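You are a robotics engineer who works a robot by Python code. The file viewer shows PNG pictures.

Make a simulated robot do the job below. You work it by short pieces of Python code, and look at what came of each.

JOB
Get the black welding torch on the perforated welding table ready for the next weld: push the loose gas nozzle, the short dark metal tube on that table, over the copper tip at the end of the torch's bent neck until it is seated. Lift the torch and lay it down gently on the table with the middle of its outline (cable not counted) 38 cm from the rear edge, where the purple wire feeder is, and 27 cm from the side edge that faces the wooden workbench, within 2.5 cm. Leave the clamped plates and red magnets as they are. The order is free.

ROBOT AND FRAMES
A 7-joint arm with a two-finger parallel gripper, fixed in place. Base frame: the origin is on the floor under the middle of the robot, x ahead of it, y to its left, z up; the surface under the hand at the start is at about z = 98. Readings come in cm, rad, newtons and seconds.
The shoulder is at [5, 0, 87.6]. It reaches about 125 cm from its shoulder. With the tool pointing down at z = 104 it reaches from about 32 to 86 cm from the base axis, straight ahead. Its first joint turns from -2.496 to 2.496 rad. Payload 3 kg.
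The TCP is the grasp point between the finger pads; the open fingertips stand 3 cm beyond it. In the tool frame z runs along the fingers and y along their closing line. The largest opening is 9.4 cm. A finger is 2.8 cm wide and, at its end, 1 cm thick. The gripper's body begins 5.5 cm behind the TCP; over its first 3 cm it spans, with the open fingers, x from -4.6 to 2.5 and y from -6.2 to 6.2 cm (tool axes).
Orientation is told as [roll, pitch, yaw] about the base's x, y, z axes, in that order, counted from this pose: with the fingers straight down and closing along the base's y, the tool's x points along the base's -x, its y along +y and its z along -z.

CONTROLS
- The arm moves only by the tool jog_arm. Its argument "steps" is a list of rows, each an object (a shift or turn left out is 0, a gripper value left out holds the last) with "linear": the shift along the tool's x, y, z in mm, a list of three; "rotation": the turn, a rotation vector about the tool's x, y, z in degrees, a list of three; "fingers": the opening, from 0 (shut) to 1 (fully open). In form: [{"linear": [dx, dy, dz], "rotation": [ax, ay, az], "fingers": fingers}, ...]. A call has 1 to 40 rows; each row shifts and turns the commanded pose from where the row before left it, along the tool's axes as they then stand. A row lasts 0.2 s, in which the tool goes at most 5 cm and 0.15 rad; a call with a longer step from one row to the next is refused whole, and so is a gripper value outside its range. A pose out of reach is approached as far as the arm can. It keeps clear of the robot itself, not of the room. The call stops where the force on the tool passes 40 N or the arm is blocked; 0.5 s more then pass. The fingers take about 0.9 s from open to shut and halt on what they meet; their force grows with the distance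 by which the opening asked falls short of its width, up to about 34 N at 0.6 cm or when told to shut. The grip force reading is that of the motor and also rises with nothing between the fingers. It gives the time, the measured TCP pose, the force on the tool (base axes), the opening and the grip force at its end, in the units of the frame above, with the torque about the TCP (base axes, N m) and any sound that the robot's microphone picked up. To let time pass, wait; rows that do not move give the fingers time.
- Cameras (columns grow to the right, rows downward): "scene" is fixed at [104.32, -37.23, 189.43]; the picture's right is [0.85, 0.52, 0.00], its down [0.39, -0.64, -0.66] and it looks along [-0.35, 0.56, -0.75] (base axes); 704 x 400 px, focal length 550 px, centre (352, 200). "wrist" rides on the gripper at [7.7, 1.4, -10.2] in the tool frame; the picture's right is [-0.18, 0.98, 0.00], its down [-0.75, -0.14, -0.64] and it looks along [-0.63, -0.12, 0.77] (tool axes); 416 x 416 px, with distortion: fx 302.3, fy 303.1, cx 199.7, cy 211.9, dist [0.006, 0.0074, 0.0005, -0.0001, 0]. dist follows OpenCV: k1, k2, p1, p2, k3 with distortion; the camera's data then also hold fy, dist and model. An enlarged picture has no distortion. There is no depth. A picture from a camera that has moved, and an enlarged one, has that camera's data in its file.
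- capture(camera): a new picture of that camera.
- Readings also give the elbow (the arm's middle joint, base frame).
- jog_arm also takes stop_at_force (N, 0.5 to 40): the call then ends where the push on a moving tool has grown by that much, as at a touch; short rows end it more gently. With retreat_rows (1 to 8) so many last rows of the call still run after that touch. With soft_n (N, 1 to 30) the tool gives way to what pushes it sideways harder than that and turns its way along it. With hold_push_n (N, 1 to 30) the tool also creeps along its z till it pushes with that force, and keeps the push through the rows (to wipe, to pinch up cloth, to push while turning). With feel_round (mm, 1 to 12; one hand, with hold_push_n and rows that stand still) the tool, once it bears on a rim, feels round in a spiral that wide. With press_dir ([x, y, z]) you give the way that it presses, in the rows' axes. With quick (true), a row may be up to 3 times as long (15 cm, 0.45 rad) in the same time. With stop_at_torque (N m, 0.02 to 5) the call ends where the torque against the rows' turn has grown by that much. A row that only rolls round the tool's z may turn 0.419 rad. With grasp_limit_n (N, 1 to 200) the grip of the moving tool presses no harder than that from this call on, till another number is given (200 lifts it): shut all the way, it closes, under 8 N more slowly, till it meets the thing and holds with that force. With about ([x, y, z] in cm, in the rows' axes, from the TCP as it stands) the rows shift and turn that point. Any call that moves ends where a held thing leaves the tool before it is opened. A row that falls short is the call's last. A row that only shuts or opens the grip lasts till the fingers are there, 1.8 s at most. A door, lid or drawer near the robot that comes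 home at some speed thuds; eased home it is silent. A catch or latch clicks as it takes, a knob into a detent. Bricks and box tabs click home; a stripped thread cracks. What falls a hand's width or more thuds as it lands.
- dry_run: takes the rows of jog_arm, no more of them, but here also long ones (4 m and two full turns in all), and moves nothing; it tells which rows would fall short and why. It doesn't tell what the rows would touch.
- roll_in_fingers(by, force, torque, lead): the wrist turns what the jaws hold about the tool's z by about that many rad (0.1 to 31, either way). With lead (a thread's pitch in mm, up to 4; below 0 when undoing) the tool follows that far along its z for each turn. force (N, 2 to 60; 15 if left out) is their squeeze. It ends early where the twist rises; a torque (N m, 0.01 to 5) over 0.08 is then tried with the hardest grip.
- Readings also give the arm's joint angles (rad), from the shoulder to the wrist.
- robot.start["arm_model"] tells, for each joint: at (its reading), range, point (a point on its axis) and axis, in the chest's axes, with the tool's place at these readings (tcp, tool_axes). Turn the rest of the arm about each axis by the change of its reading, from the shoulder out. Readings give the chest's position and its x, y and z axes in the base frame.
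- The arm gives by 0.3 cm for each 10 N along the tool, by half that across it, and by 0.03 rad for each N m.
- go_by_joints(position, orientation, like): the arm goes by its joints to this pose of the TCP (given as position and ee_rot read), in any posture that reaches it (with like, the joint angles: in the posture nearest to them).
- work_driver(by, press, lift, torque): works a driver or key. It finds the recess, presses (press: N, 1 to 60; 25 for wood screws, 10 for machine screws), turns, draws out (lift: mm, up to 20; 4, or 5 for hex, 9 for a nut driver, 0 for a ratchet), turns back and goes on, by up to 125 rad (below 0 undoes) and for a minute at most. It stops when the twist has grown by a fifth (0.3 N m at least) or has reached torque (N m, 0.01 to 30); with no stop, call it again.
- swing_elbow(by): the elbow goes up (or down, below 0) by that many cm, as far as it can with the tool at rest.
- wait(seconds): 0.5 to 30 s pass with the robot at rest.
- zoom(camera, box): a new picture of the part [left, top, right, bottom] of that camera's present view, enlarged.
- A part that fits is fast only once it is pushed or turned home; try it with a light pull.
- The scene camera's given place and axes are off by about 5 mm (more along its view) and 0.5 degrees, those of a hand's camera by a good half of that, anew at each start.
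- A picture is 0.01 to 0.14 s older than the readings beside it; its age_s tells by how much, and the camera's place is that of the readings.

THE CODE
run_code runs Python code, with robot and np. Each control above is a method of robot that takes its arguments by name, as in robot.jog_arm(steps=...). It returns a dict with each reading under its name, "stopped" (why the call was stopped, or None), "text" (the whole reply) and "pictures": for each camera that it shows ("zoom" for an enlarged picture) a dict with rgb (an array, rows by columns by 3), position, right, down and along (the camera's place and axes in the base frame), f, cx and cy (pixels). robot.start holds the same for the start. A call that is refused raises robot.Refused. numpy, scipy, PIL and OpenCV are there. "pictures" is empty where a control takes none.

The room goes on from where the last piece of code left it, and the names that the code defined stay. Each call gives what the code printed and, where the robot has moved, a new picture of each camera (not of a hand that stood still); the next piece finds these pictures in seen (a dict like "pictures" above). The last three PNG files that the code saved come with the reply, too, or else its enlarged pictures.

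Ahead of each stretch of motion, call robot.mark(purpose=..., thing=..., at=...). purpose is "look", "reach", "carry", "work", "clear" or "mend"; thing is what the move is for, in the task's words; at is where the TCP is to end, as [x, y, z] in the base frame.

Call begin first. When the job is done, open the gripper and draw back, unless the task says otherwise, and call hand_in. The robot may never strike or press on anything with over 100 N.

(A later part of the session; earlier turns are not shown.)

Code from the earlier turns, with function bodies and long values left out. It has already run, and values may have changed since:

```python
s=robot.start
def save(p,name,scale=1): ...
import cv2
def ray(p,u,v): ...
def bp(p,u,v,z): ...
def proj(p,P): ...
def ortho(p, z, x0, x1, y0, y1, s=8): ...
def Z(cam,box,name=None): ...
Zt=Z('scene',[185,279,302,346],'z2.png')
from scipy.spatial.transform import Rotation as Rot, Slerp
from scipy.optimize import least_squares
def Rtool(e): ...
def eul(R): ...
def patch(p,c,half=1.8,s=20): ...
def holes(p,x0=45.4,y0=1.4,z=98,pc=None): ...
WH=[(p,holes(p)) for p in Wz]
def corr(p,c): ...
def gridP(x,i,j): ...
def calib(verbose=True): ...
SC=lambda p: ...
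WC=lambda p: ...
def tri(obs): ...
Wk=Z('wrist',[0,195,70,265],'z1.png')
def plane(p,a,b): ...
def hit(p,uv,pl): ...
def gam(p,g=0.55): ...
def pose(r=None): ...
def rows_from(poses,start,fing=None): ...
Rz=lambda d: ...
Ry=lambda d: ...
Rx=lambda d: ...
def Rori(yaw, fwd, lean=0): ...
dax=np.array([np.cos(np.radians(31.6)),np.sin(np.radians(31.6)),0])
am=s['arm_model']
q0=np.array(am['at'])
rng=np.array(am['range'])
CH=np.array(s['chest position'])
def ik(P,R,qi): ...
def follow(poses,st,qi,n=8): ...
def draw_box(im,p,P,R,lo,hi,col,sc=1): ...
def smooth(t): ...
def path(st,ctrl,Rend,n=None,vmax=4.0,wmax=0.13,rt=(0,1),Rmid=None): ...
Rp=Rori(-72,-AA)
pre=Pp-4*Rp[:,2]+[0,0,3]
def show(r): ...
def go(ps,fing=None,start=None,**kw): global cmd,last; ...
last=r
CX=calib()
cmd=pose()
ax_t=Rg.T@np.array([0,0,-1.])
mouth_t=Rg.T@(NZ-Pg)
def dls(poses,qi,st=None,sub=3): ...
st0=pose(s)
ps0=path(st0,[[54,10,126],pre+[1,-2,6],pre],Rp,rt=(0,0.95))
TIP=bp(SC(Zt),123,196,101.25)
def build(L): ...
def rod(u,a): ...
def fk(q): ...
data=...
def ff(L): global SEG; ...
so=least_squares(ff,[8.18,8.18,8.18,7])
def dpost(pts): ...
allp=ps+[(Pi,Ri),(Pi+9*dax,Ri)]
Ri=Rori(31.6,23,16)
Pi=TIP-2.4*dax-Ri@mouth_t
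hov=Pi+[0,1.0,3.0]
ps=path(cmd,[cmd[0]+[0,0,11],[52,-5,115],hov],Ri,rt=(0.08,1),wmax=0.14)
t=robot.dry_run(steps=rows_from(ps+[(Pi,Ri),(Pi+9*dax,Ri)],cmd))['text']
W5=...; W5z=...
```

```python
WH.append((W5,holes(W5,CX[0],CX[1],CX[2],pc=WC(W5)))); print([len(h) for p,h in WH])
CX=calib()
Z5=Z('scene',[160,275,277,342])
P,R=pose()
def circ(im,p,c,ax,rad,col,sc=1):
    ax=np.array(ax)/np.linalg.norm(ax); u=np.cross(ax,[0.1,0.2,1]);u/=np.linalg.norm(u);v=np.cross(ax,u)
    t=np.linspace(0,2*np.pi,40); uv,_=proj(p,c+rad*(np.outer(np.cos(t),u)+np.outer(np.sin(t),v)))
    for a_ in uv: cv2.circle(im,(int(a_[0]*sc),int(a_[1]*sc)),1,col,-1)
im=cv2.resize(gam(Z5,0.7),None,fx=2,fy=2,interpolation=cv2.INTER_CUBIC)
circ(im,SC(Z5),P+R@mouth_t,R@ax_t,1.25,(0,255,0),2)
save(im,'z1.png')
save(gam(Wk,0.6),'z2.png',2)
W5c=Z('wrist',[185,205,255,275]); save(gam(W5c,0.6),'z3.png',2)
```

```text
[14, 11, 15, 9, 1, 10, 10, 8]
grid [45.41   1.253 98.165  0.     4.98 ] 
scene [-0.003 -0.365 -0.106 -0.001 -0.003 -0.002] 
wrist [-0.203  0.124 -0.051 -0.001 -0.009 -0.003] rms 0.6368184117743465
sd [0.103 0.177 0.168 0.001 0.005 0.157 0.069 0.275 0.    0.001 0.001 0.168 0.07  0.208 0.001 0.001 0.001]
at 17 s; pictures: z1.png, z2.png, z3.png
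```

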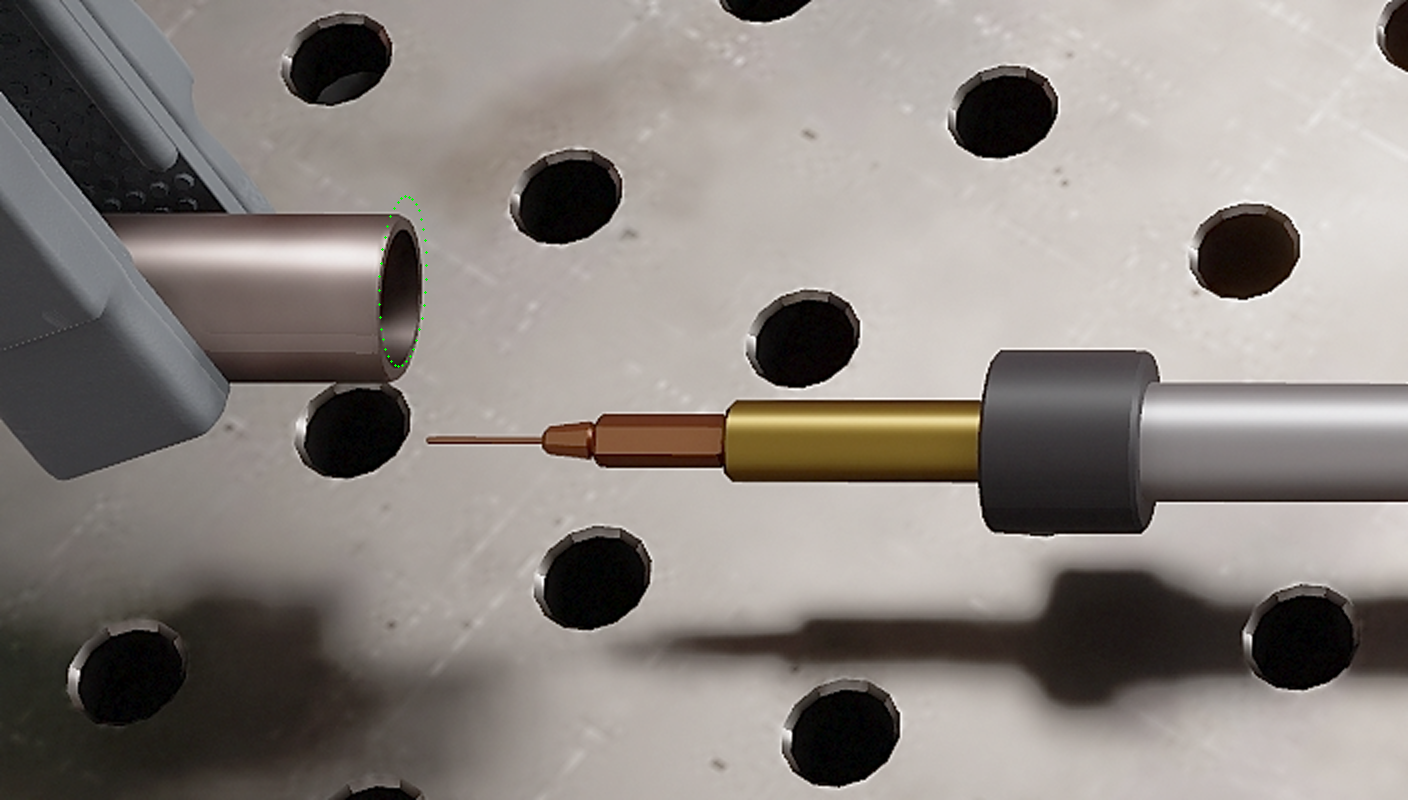

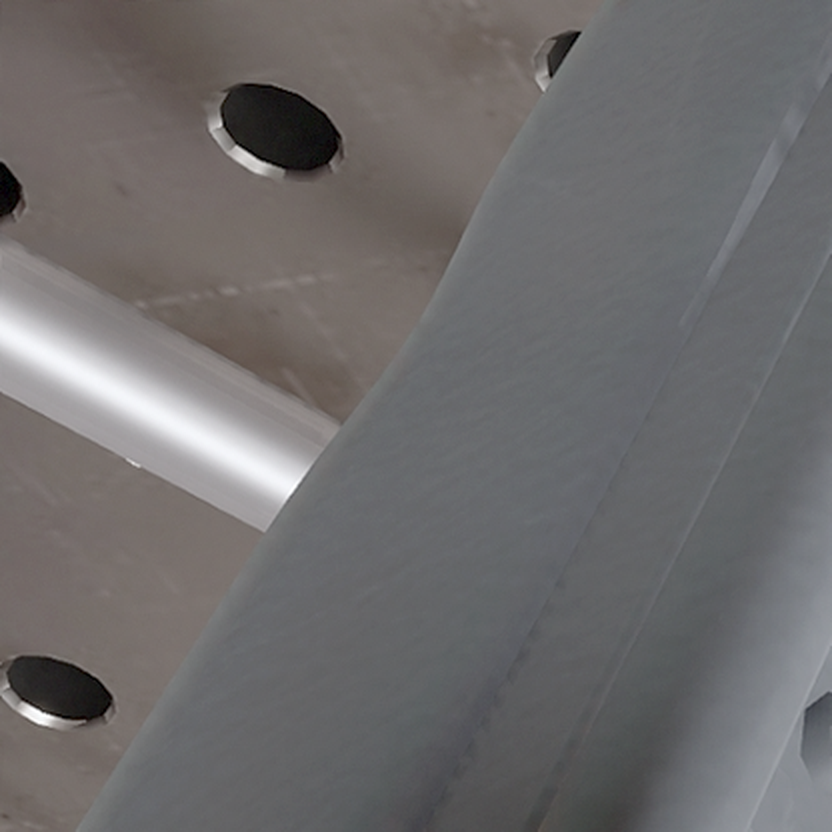

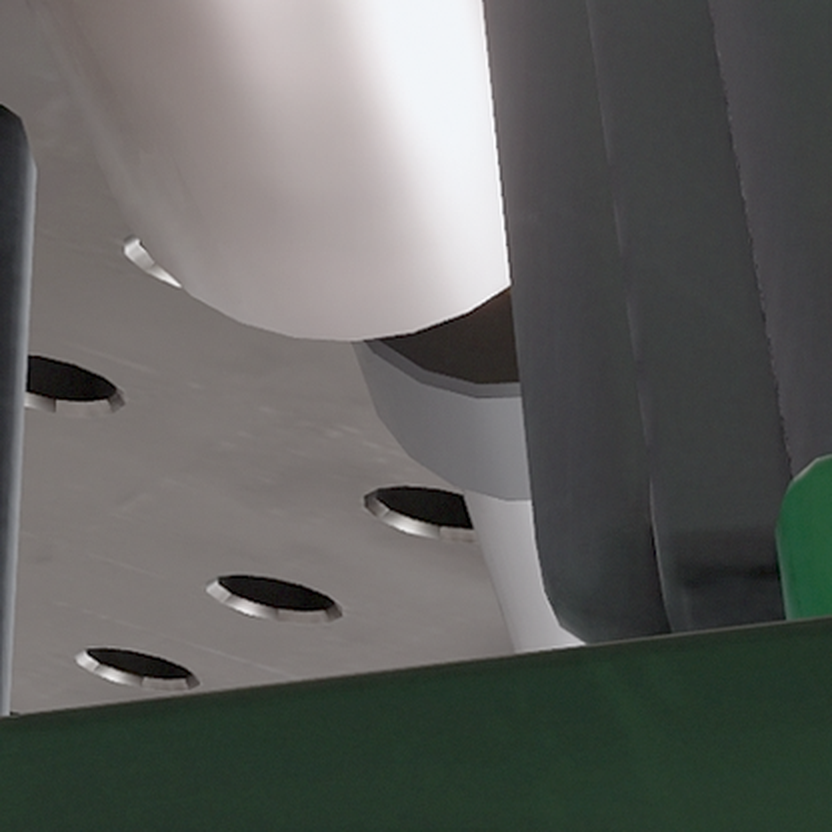

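```python
P,R=pose()
Wc=WC(W5c); Sc=SC(Z5)
def circ_res(p,uvs,c,ax,rad):
    out=[]
    for uv in uvs:
        X=hit(p,uv,(ax,ax@c)); out.append(np.linalg.norm(X-c)-rad)
    return np.array(out)
def sil_res(p,uvs,c,ax,rad):
    out=[]
    for uv in uvs:
        o,d=ray(p,*uv); n=np.cross(d,ax);n/=np.linalg.norm(n); out.append(abs(n@(o-c))-rad)
    return np.array(out)
axw=R@ax_t
mo=np.array([(183,288),(250,324),(340,341),(430,328),(510,287)])/2
def f1(c): return np.r_[circ_res(Wc,mo,c,axw,1.25),(c-(P+R@mouth_t))@axw]
mw=least_squares(f1,P+R@mouth_t); print('mouth by wrist',mw.x,'tool',R.T@(mw.x-P),mw.fun,'model',P+R@mouth_t,axw)
topw=hit(WC(W5z),(170.5,133.5),(axw,axw@(P+R@mouth_t-7.28*axw))); print('top',R.T@(topw-P),(mw.x-topw)/7.28)
o,d=ray(Sc,400/2,297.5/2); ms=o+d*((mw.x-o)@d); shift=mw.x-ms; print('scene shift',shift)
Ss=dict(Sc); Ss['position']=Sc['position']+shift
pl=plane(Ss,(428/2,440.5/2),(1400/2,443/2))
def axis(x): return np.array([np.cos(x[3])*np.cos(x[4]),np.sin(x[3])*np.cos(x[4]),np.sin(x[4])])
def f2(x):
    c=x[:3]; ax=axis(x); o,d=ray(Ss,988/2,441.5/2)
    return np.r_[3*np.cross(c-o,d),30*pl[0]@ax,sil_res(Wc,np.array([(355,342),(378,405)])/2,c,ax,1.39),sil_res(Wc,np.array([(465,492),(513,652)])/2,c,ax,0.895),
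       circ_res(Wc,np.array([(520,397),(450,388)])/2,c+0.15*ax,ax,1.39),circ_res(Wc,np.array([(525,499),(430,470)])/2,c+2.4*ax,ax,1.39),x[4]*2]
so=least_squares(f2,[60.7,-4.7,101.2,0.55,0]); print('collar',so.x[:3],np.degrees(so.x[3:]),so.fun)
COL=so.x[:3]; AX=axis(so.x)
pl0=plane(SC(Zt),(64,196),(700,198))
print('neck first',hit(WC(Wk),(0,156.5),pl0),hit(WC(Wk),(132,228.5),pl0),'table',CX[2])
print('wire end along',(hit(Ss,(428/2,440.5/2),(np.array([0,0,1.]),COL[2]))-COL)@AX)
```

```text
mouth by wrist [ 53.081  -8.668 104.441] tool [-3.775 -0.361  3.092] [ 0.004 -0.004 -0.001  0.003 -0.    -0.   ] model [ 52.89   -8.365 104.322] [ 0.847  0.532 -0.004]
top [ 2.849 -0.323  0.062] [ 0.855  0.518 -0.029]
scene shift [-0.027 -0.031  0.006]
collar [ 60.498  -4.753 101.226] [31.819 -0.286] [-0.011 -0.004  0.004  0.001 -0.019 -0.028  0.003  0.009  0.03   0.01  -0.01   0.004 -0.01 ]
neck first [ 65.596  -1.667 101.317] [ 68.766   0.318 101.267] table 98.1649471283717
wire end along -8.533139500000345
at 17 s; pictures: none, as the robot has not moved
```

```python
AX=np.array([np.cos(np.radians(31.8)),np.sin(np.radians(31.8)),0.]); mouth_w=R.T@(mw.x-P)
tgt=COL-8.75*AX+[0,0,0.02]
dl=tgt-mw.x; print(dl)
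robot.mark(purpose='carry',thing='gas nozzle',at=[float(v) for v in P+dl])
ps=path(cmd,[cmd[0]+dl*0.75-0.3*AX,cmd[0]+dl],cmd[1],vmax=1.0)
r=go(ps,stop_at_force=6)
Z6=Z('scene',[160,275,277,342]); save(gam(Z6,0.7),'z1.png',2)
W6=Z('wrist',[140,95,300,255]); save(gam(W6,0.6),'z2.png',2)
```

```text
[-0.02  -0.696 -3.195]
{'stopped': None, 'time': 18.5, 'position': [48.8, -11.2, 102.57], 'ee_rot': [-0.296, -0.382, 0.671], 'contact_force': [0.1, 0.6, -1.1], 'wrist_torque': [0.0, 0.05, -0.02], 'opening': 2.32, 'gripper_force': 34.4, 'joint angles': [0.34, -0.019, 0.103, 0.627, -0.187, 0.08, -0.817], 'elbow': [20.87, -9.82, 144.18]}
["joints allow a turn about the tool's z of: [4.887, -2.967]"]
err [0.028 0.135 0.176] [0.141 0.334 0.3  ]
at 19 s; pictures: scene, wrist, z1.png, z2.png
```

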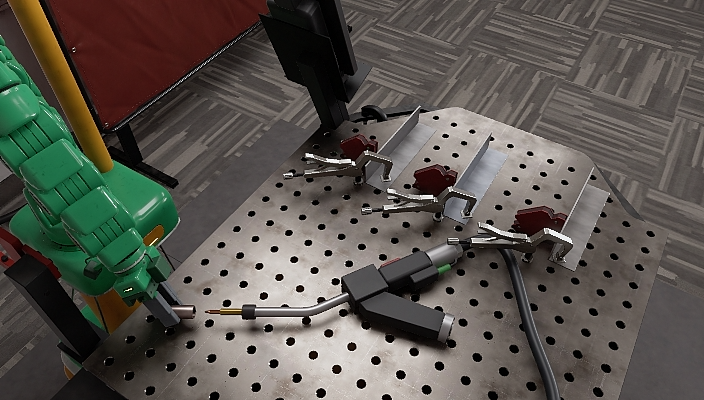

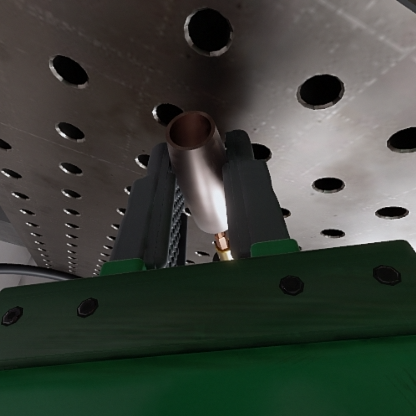

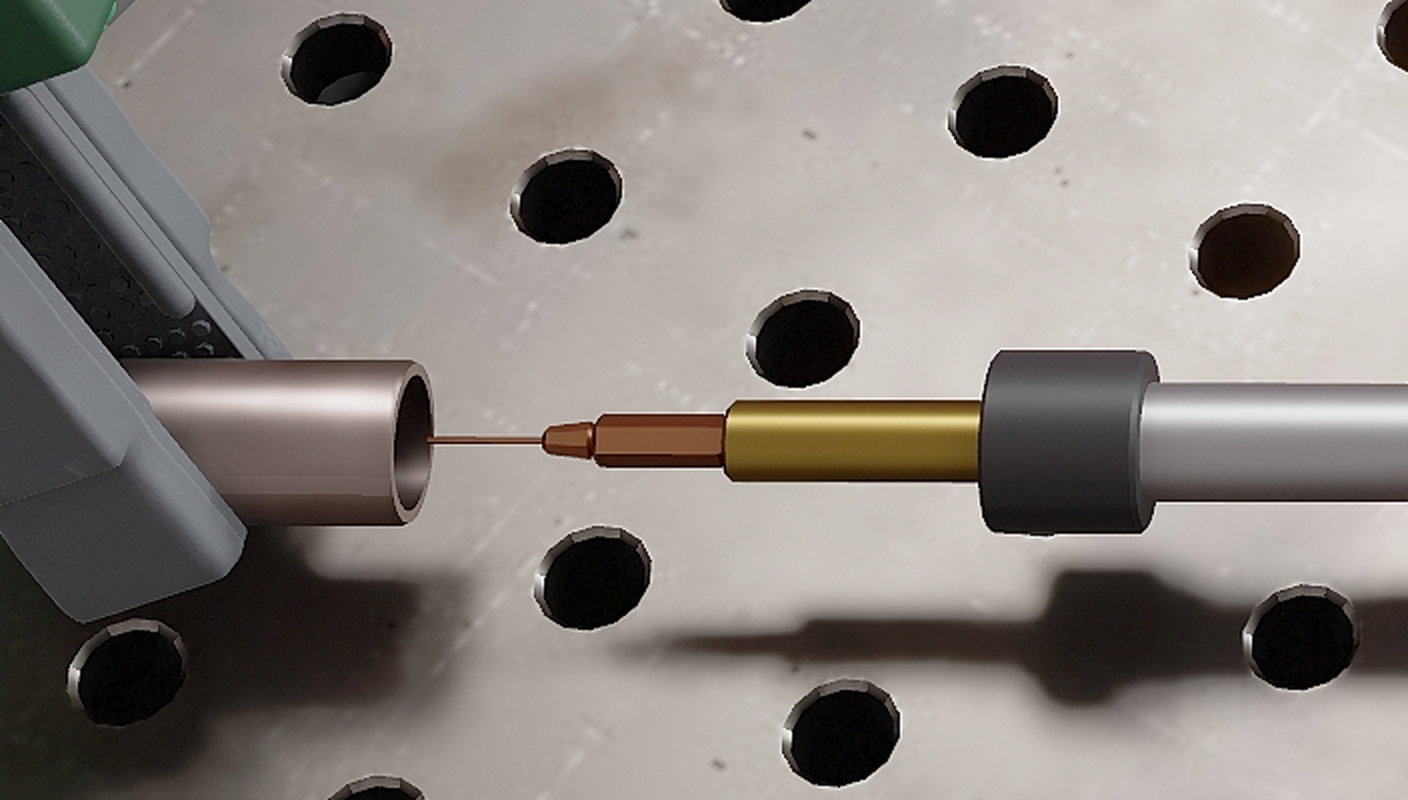

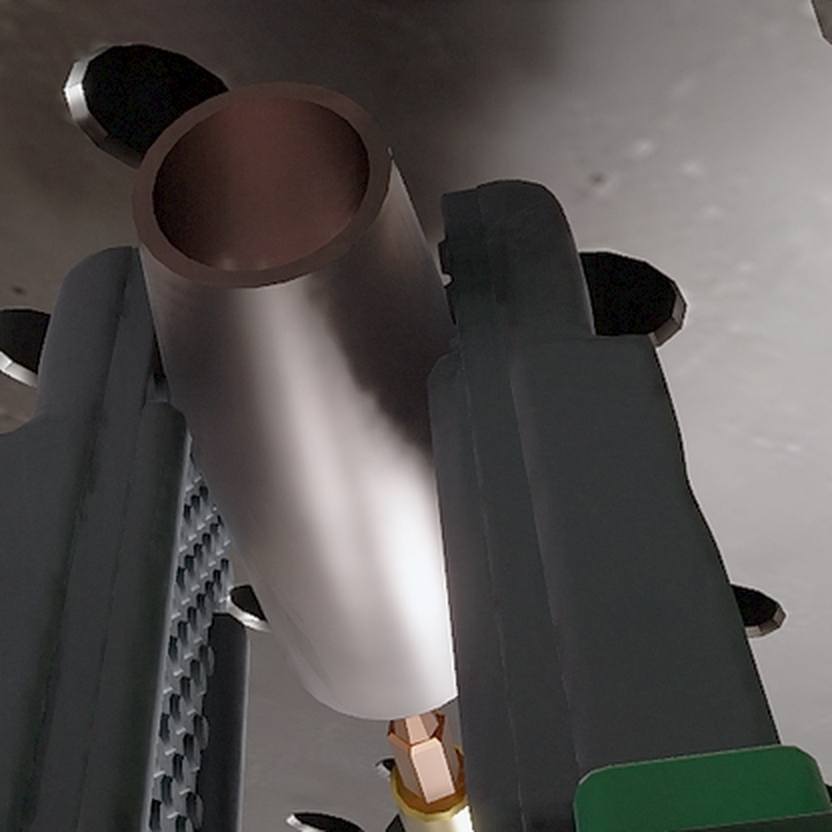

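```python
P,R=pose(); M=P+R@mouth_w; LAT=np.cross([0,0,1],AX)
for al,uv in((2.6,(417,735)),(4.6,(432,782))):
    print(proj(WC(W6),M+al*AX)[0]*2)
    X=hit(WC(W6),np.array(uv)/2,(AX,AX@(M+al*AX))); print('lat',(X-M)@LAT,'z',X[2]-M[2])
print((COL-M)@AX,(COL-M)@LAT,(COL-M)[2])
```

```text
[[425.37  719.955]]
lat -0.06898294147622938 z 0.21607765402301027
[[441.542 775.873]]
lat -0.11484113180868394 z 0.10692403184125965
8.659818713328137 0.02522579024900516 -0.10508447094584028
at 19 s; pictures: none, as the robot has not moved
```

```python
P_start=P.copy()
robot.mark(purpose='work',thing='gas nozzle',at=[float(v) for v in P+8.7*AX])
c0=cmd[0].copy(); corr_=-0.03*LAT+np.array([0,0,0.04])
ds=list(np.arange(0.5,7.01,0.5))+[7.35,7.65,7.9,8.1,8.25,8.4]
ps=[(c0+d*AX+corr_*min(1,d/2),cmd[1]) for d in ds]
r=go(ps,stop_at_force=6)
print('travel',(pose()[0]-P_start)@AX,(pose()[0]-P_start)@LAT,(pose()[0]-P_start)[2])
Z7=Z('scene',[160,275,277,342]); save(gam(Z7,0.7),'z1.png',2)
W7=Z('wrist',[140,95,300,255]); save(gam(W7,0.6),'z2.png',2)
```

```text
{'stopped': "stopped in row 16: the force on the tool changed by as much as was asked; the commanded pose now lies on the row's line, as far along as the tool got", 'time': 22.1, 'position': [54.41, -7.78, 102.47], 'ee_rot': [-0.298, -0.38, 0.671], 'contact_force': [1.1, 1.9, -1.4], 'wrist_torque': [0.04, 0.0, 0.07], 'opening': 2.32, 'gripper_force': 34.4, 'joint angles': [0.188, 0.014, 0.065, 0.593, -0.124, 0.086, -0.73], 'elbow': [26.29, -6.97, 144.09]}
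["joints allow a turn about the tool's z of: [4.712, -3.142]", "stopped in row 16: the force on the tool changed by as much as was asked; the commanded pose now lies on the row's line, as far along as the tool got"]
err [-1.517 -0.846  0.036] [-0.013  0.358  0.257]
travel 6.570086828254944 -0.04958900272128719 -0.09999999999999432
at 22 s; pictures: scene, wrist, z1.png, z2.png
```

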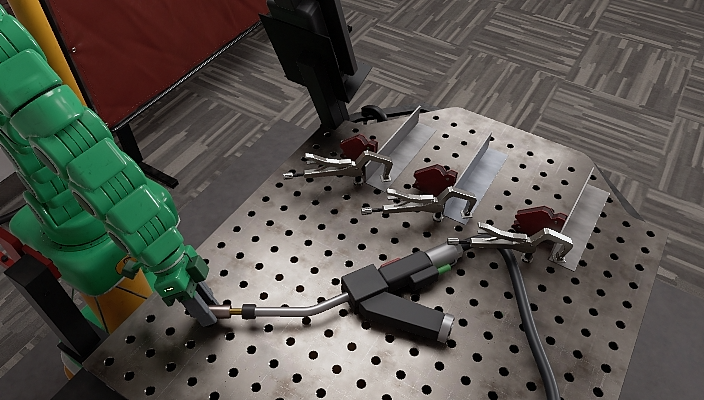

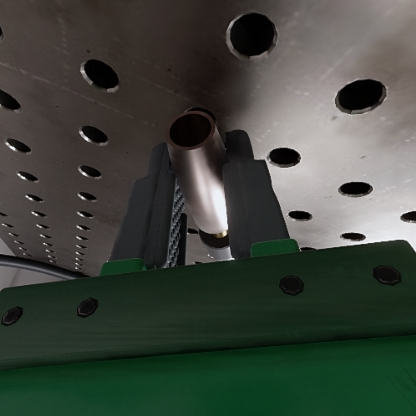

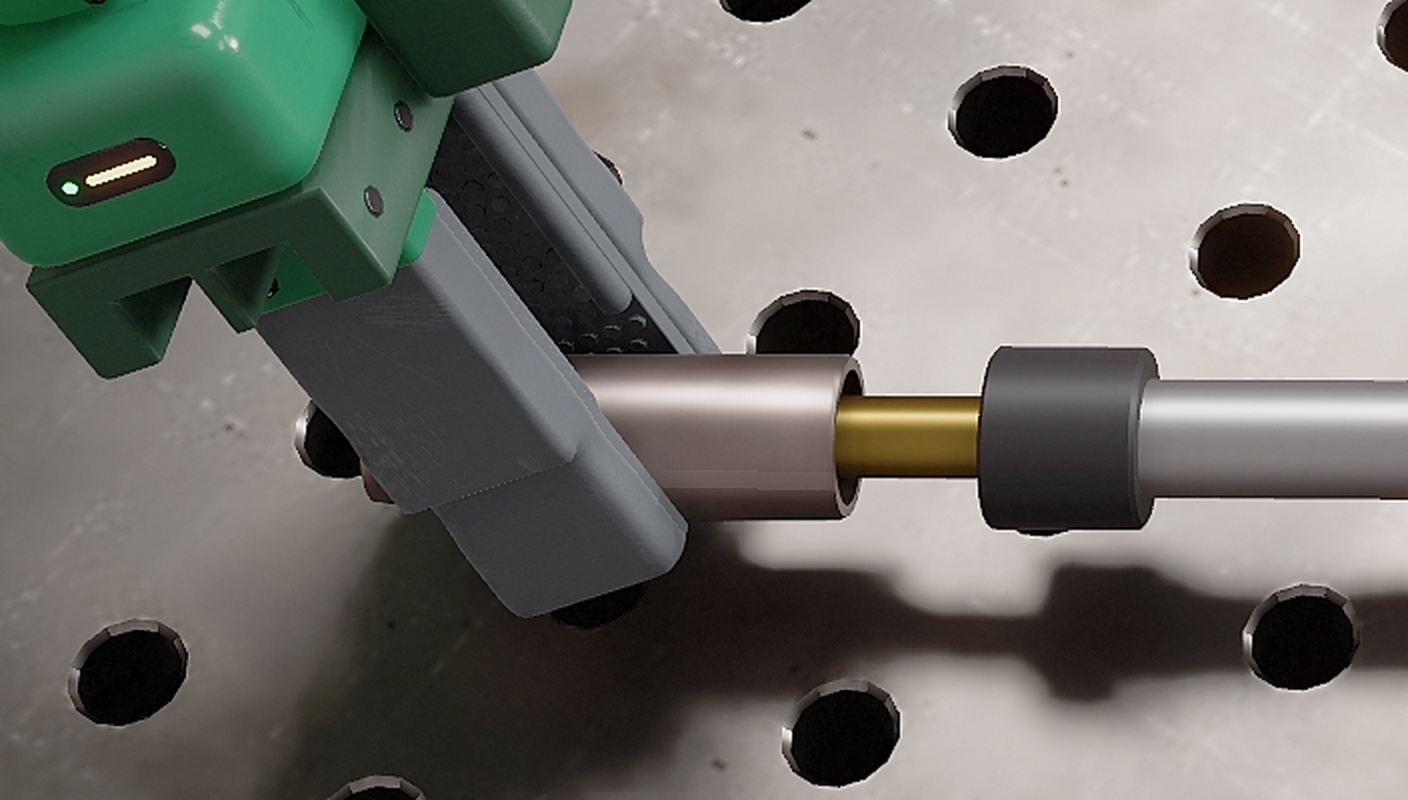

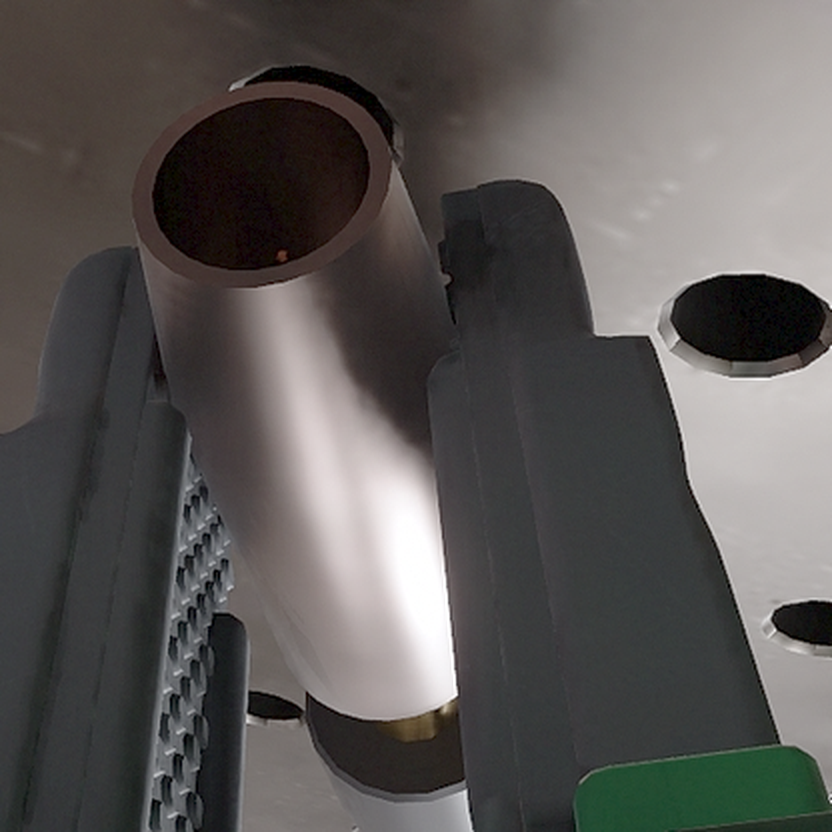

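```python
c0=cmd[0].copy()
ps=[(c0+d*AX,cmd[1]) for d in np.arange(0.2,1.21,0.2)]
r=go(ps,stop_at_force=22)
print('travel',(pose()[0]-P_start)@AX,(pose()[0]-P_start)@LAT,(pose()[0]-P_start)[2],'F',np.array(r['contact_force'])@AX)
Z8=Z('scene',[160,275,277,342]); save(gam(Z8,0.7),'z1.png',2)
```

```text
{'stopped': None, 'time': 23.8, 'position': [55.25, -7.29, 102.57], 'ee_rot': [-0.299, -0.382, 0.67], 'contact_force': [-6.8, -6.3, 0.7], 'wrist_torque': [-0.14, 0.01, -0.08], 'opening': 2.32, 'gripper_force': 34.0, 'joint angles': [0.169, 0.019, 0.054, 0.588, -0.112, 0.086, -0.712], 'elbow': [26.88, -6.08, 143.94]}
["joints allow a turn about the tool's z of: [4.712, -3.142]"]
err [-0.18  -0.142  0.1  ] [ 0.03  -0.123 -0.079]
travel 7.542205030157284 -0.07578445137493443 0.0 F -9.099091823939743
at 24 s; pictures: scene, wrist, z1.png
```

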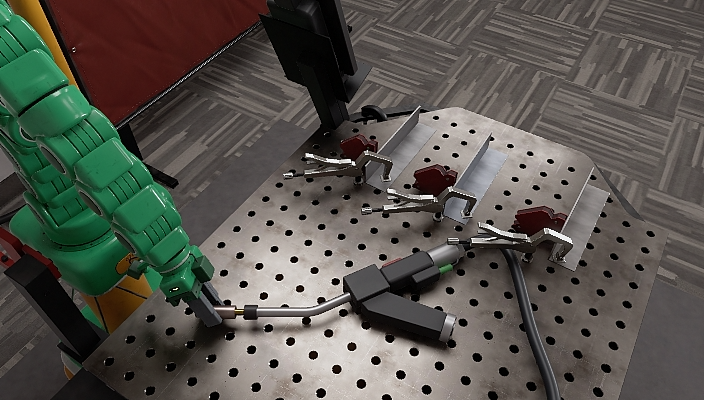

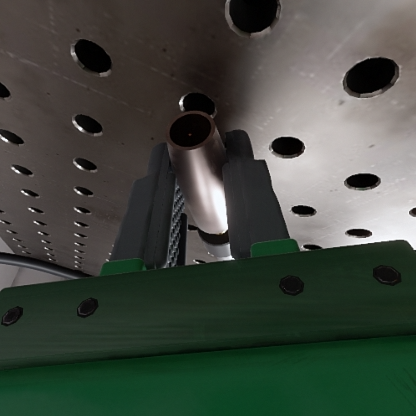

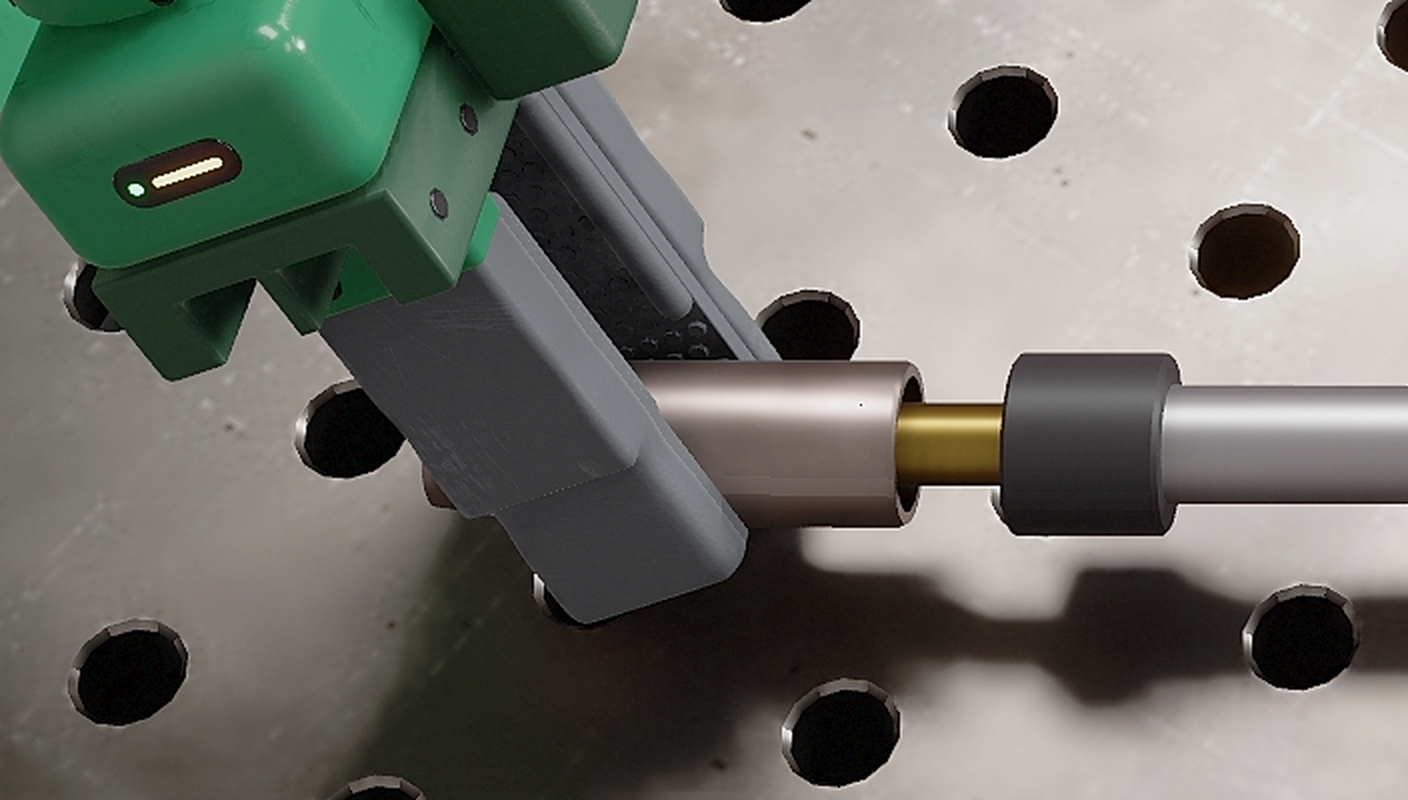

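```python
def gap(p):
    im=p['rgb'].astype(float); r_,g_,b_=im[...,0],im[...,1],im[...,2]
    m=((g_>1.6*b_+6)&(r_>g_)&(g_>0.62*r_)&(g_>30)).astype(np.uint8)
    n,lab,stt,cen=cv2.connectedComponentsWithStats(m)
    if n<2: return None
    k=1+np.argmax(stt[1:,4]); row=int(round(cen[k][1])); xs=np.where(lab[row]==k)[0]
    return xs.min(),xs.max(),round(cen[k][1],1),round((xs.max()-xs.min()+1)*100.5/p['f'],2)
print(gap(Z6),gap(Z7),gap(Z8))
r=robot.wait(seconds=1.5); last=r; show(r)
Z9=Z('scene',[160,275,277,342]); print(gap(Z9))
Z9b=Z('scene',[400,215,517,282],'z1.png')
print('clamp3 end',bp(SC(Z9b),318,158,103.4),bp(SC(Z9b),286,158,103.4),bp(SC(Z9b),690,165,104.5),'lever',bp(SC(Z9b),472,55,109))
```

```text
(np.int64(363), np.int64(488), np.float64(221.8), np.float64(3.86)) (np.int64(418), np.int64(488), np.float64(216.2), np.float64(2.18)) (np.int64(448), np.int64(499), np.float64(219.7), np.float64(1.59))
{'stopped': None, 'time': 25.3, 'position': [55.25, -7.27, 102.58], 'ee_rot': [-0.299, -0.381, 0.67], 'contact_force': [-5.2, -4.8, 0.7], 'wrist_torque': [-0.02, 0.04, -0.06], 'opening': 2.32, 'gripper_force': 34.1, 'joint angles': [0.169, 0.019, 0.054, 0.588, -0.112, 0.086, -0.712], 'elbow': [26.88, -6.08, 143.94]}
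['mean force: [-5.77, -5.42, 0.56]']
(np.int64(449), np.int64(500), np.float64(218.4), np.float64(1.59))
clamp3 end [ 86.687  28.386 103.4  ] [ 85.795  27.832 103.4  ] [ 97.25   33.634 104.5  ] lever [ 90.224  30.392 109.   ]
at 25 s; pictures: scene, wrist, z1.png
```

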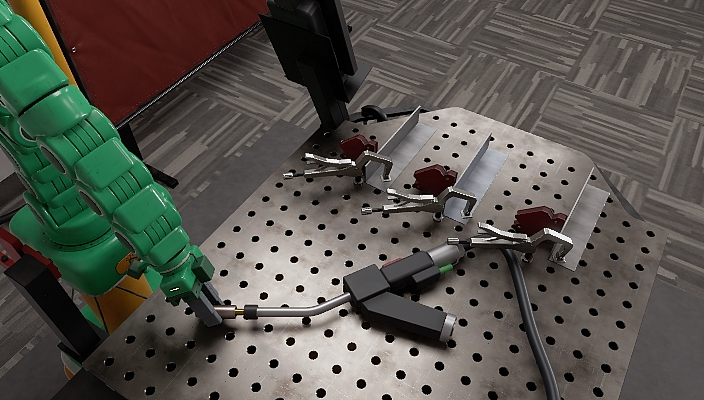

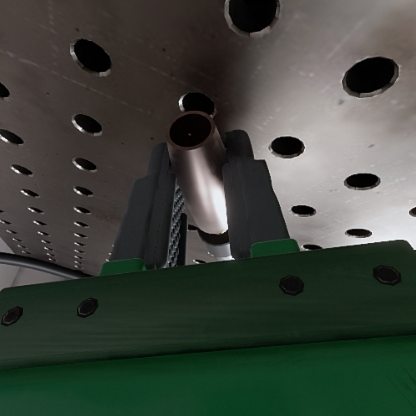

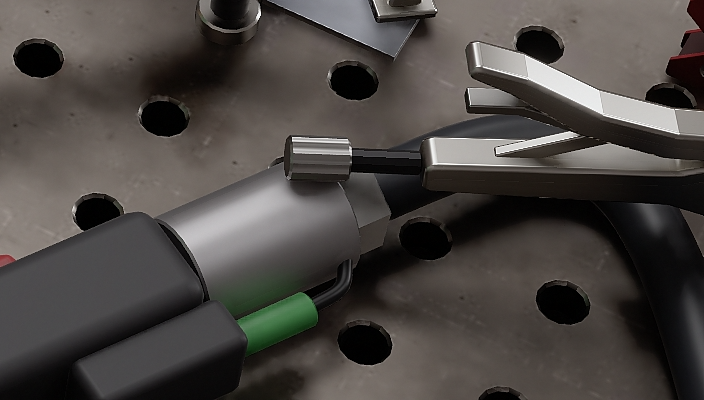

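```python
Gt=np.array([0,-0.1,1.5])
def about_axis(base,ang,shift):
    p,R=base; g=p+R@Gt; Q=Rot.from_rotvec(AX*np.radians(ang)).as_matrix()@R
    return g+shift-Q@Gt,Q
base=cmd
ps=[about_axis(base,22*smooth(t),0.6*t*AX+np.array([0,0,-0.25])*min(1,t*3)) for t in np.linspace(0,1,11)[1:]]
print(robot.dry_run(steps=rows_from(ps,cmd))['text'])
robot.mark(purpose='work',thing='gas nozzle',at=[float(v) for v in ps[-1][0]])
r=go(ps+[ps[-1]]*2,stop_at_force=20)
Z10=Z('scene',[160,275,277,342]); print(gap(Z10)); save(gam(Z10,0.7),'z1.png',2)
Z10b=Z('scene',[400,215,517,282],'z2.png')
```

```text
every row is in reach
{'stopped': None, 'time': 27.9, 'position': [55.94, -7.35, 102.57], 'ee_rot': [0.112, -0.395, 0.513], 'contact_force': [-7.1, -5.2, 5.5], 'wrist_torque': [0.04, -0.07, 0.0], 'opening': 2.32, 'gripper_force': 33.7, 'joint angles': [0.216, 0.065, 0.236, 0.515, -0.14, 0.23, -0.791], 'elbow': [29.02, -16.5, 141.92]}
['mean force: [-7.92, -5.31, 4.64]', "joints allow a turn about the tool's z of: [4.538, -2.793]"]
err [-0.275 -0.074  0.268] [-0.202 -0.159 -0.073]
(np.int64(466), np.int64(504), np.float64(218.3), np.float64(1.19))
at 28 s; pictures: scene, wrist, z1.png, z2.png
```

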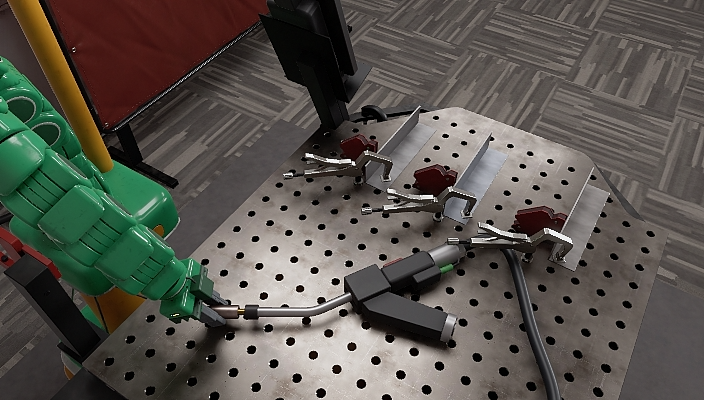

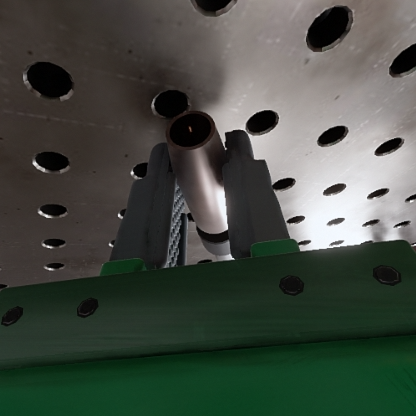

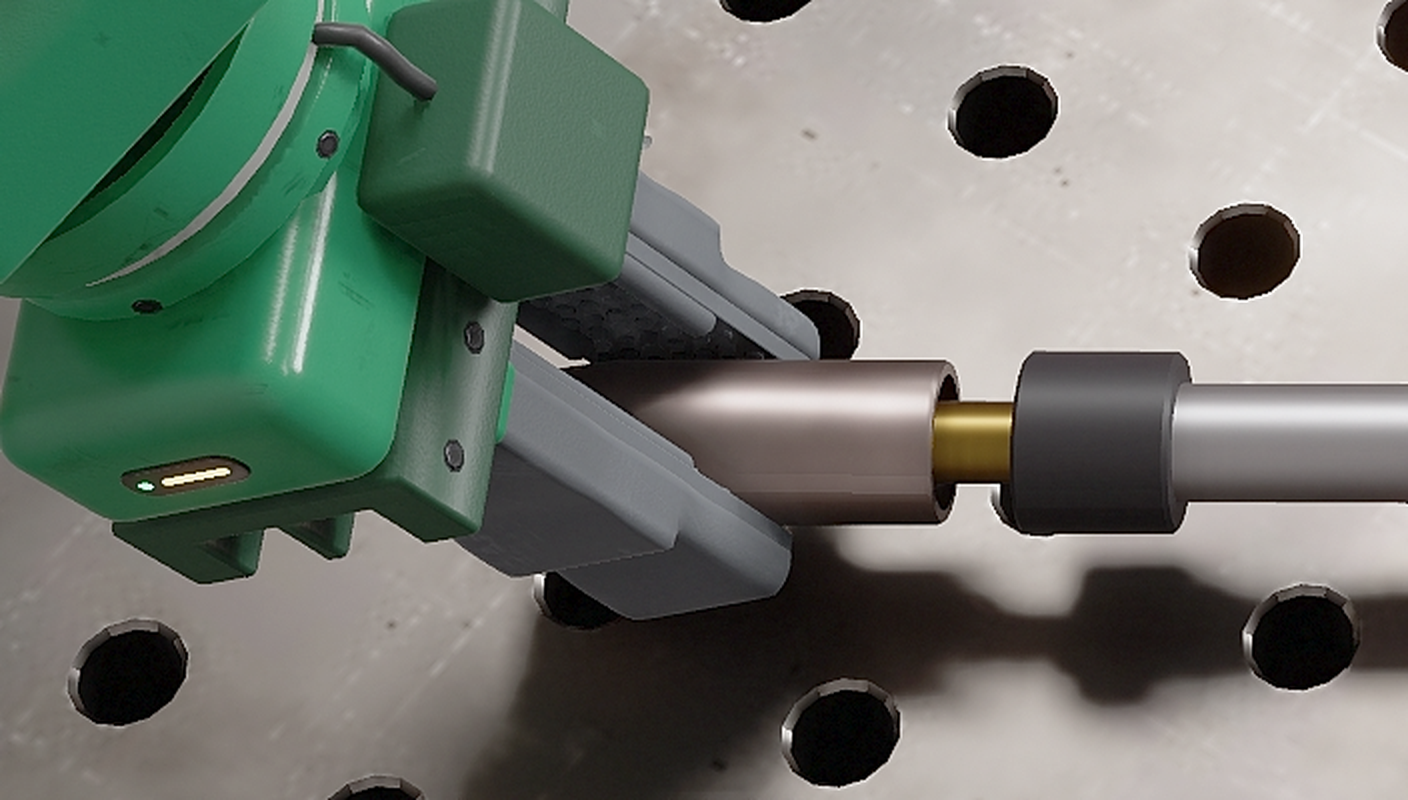

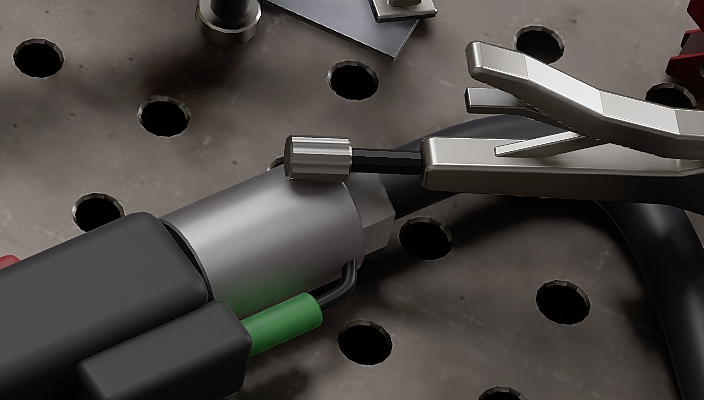

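```python
base=cmd
ps=[about_axis(base,-30*smooth(t),0.8*t*AX+np.array([0,0,-0.06])*min(1,t*3)) for t in np.linspace(0,1,13)[1:]]
print(robot.dry_run(steps=rows_from(ps,cmd))['text'])
robot.mark(purpose='work',thing='gas nozzle',at=[float(v) for v in ps[-1][0]])
r=go(ps+[ps[-1]]*2,stop_at_force=20)
Z11=Z('scene',[160,275,277,342]); print(gap(Z11)); save(gam(Z11,0.7),'z1.png',2)
Z11b=Z('scene',[400,215,517,282],'z2.png')
```

```text
every row is in reach
{'stopped': None, 'time': 30.9, 'position': [56.38, -6.33, 102.38], 'ee_rot': [-0.445, -0.362, 0.719], 'contact_force': [-6.3, -6.0, 3.8], 'wrist_torque': [0.02, 0.05, -0.14], 'opening': 2.32, 'gripper_force': 33.4, 'joint angles': [0.093, 0.017, -0.033, 0.602, -0.072, 0.038, -0.637], 'elbow': [27.53, -0.8, 143.88]}
['mean force: [-6.23, -6.01, 3.2]', "joints allow a turn about the tool's z of: [4.887, -3.491]"]
err [-0.146 -0.07   0.298] [ 0.123 -0.038 -0.301]
(np.int64(495), np.int64(510), np.float64(215.2), np.float64(0.49))
at 31 s; pictures: scene, wrist, z1.png, z2.png
```

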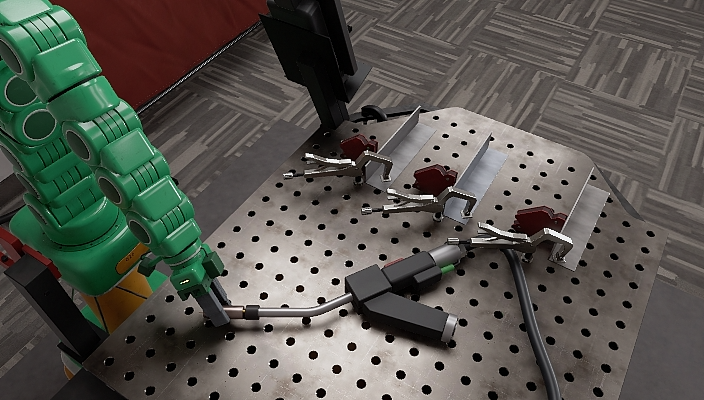

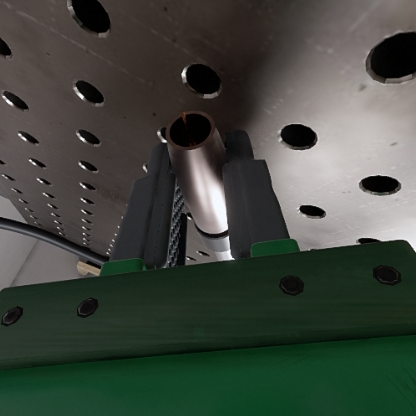

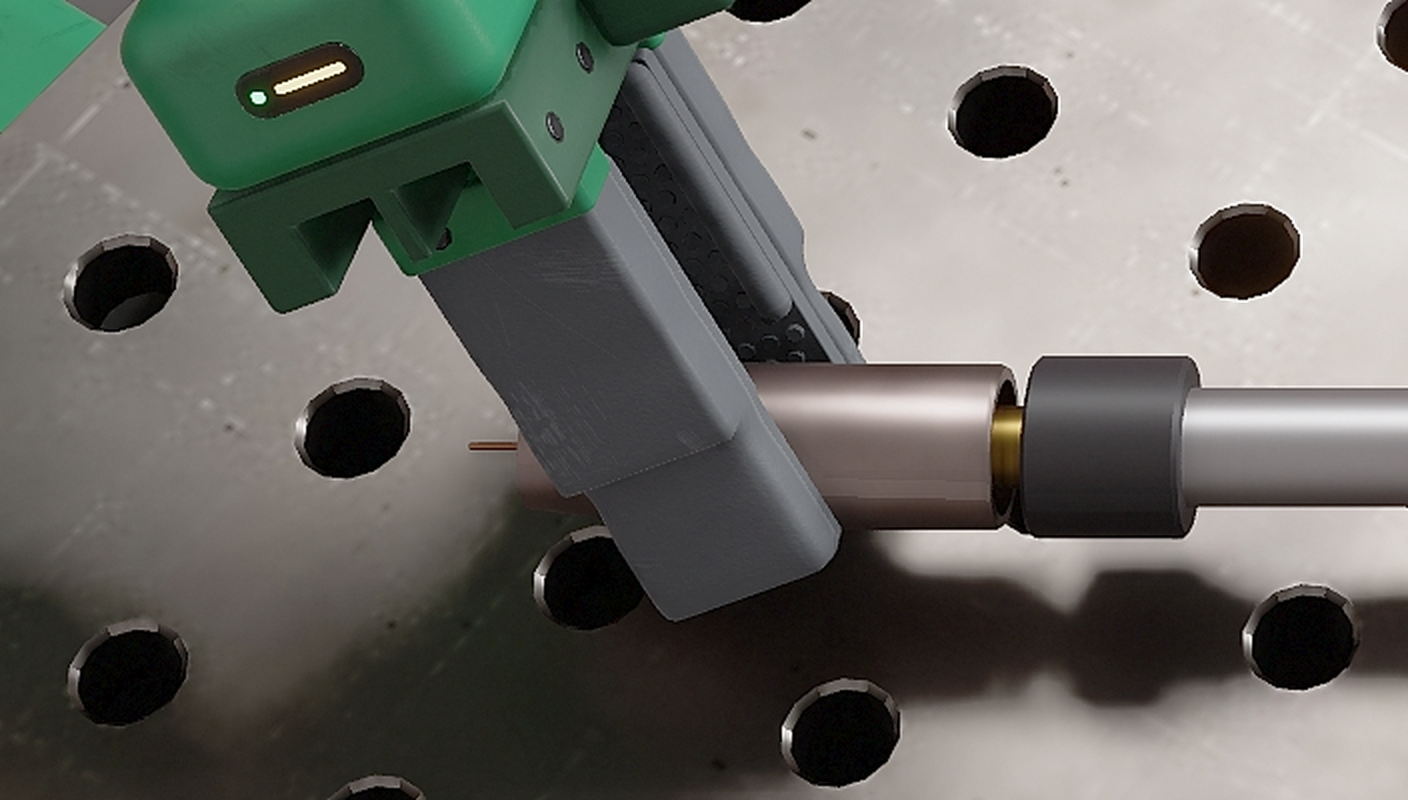

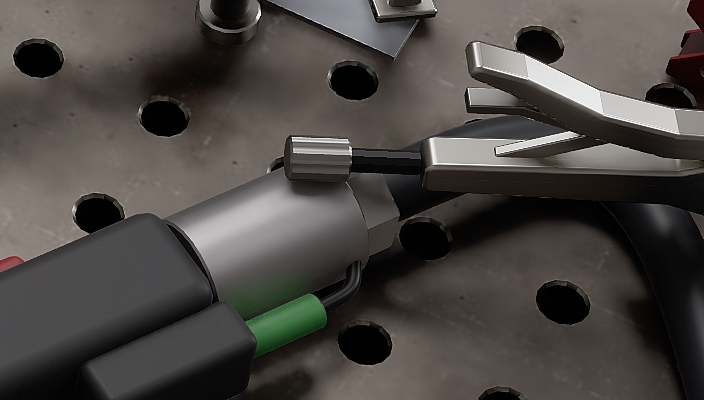

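```python
Wb=Z('wrist',[0,190,120,310]); save(gam(Wb,0.7)[::-1,::-1].copy(),'z2.png',2)
print(ray(WC(seen['wrist']),90,268))
base=cmd
ps=[about_axis(base,28*smooth(t),0.9*t*AX) for t in np.linspace(0,1,13)[1:]]
robot.mark(purpose='work',thing='gas nozzle',at=[float(v) for v in ps[-1][0]])
r=go(ps+[ps[-1]]*2,stop_at_force=20)
Z12=Z('scene',[160,275,277,342]); print(gap(Z12)); save(gam(Z12,0.7),'z1.png',2)
Z12b=Z('scene',[400,215,517,282],'z3.png')
```

```text
(array([ 45.126,  -9.037, 107.913]), array([ 0.996, -0.036, -0.084]))
{'stopped': None, 'time': 33.9, 'position': [57.62, -6.39, 102.39], 'ee_rot': [0.073, -0.394, 0.53], 'contact_force': [-6.3, -4.4, 1.4], 'wrist_torque': [-0.22, 0.12, 0.03], 'opening': 2.32, 'gripper_force': 33.5, 'joint angles': [0.176, 0.068, 0.218, 0.511, -0.138, 0.218, -0.761], 'elbow': [29.98, -14.69, 142.18]}
['mean force: [-7.08, -5.48, 1.75]', "joints allow a turn about the tool's z of: [4.538, -2.793]", 'heard: snap']
err [-0.015 -0.051  0.147] [-0.319 -0.084  0.041]
(np.int64(151), np.int64(151), np.float64(228.5), np.float64(0.03))
at 34 s; pictures: scene, wrist, z2.png, z1.png, z3.png
```

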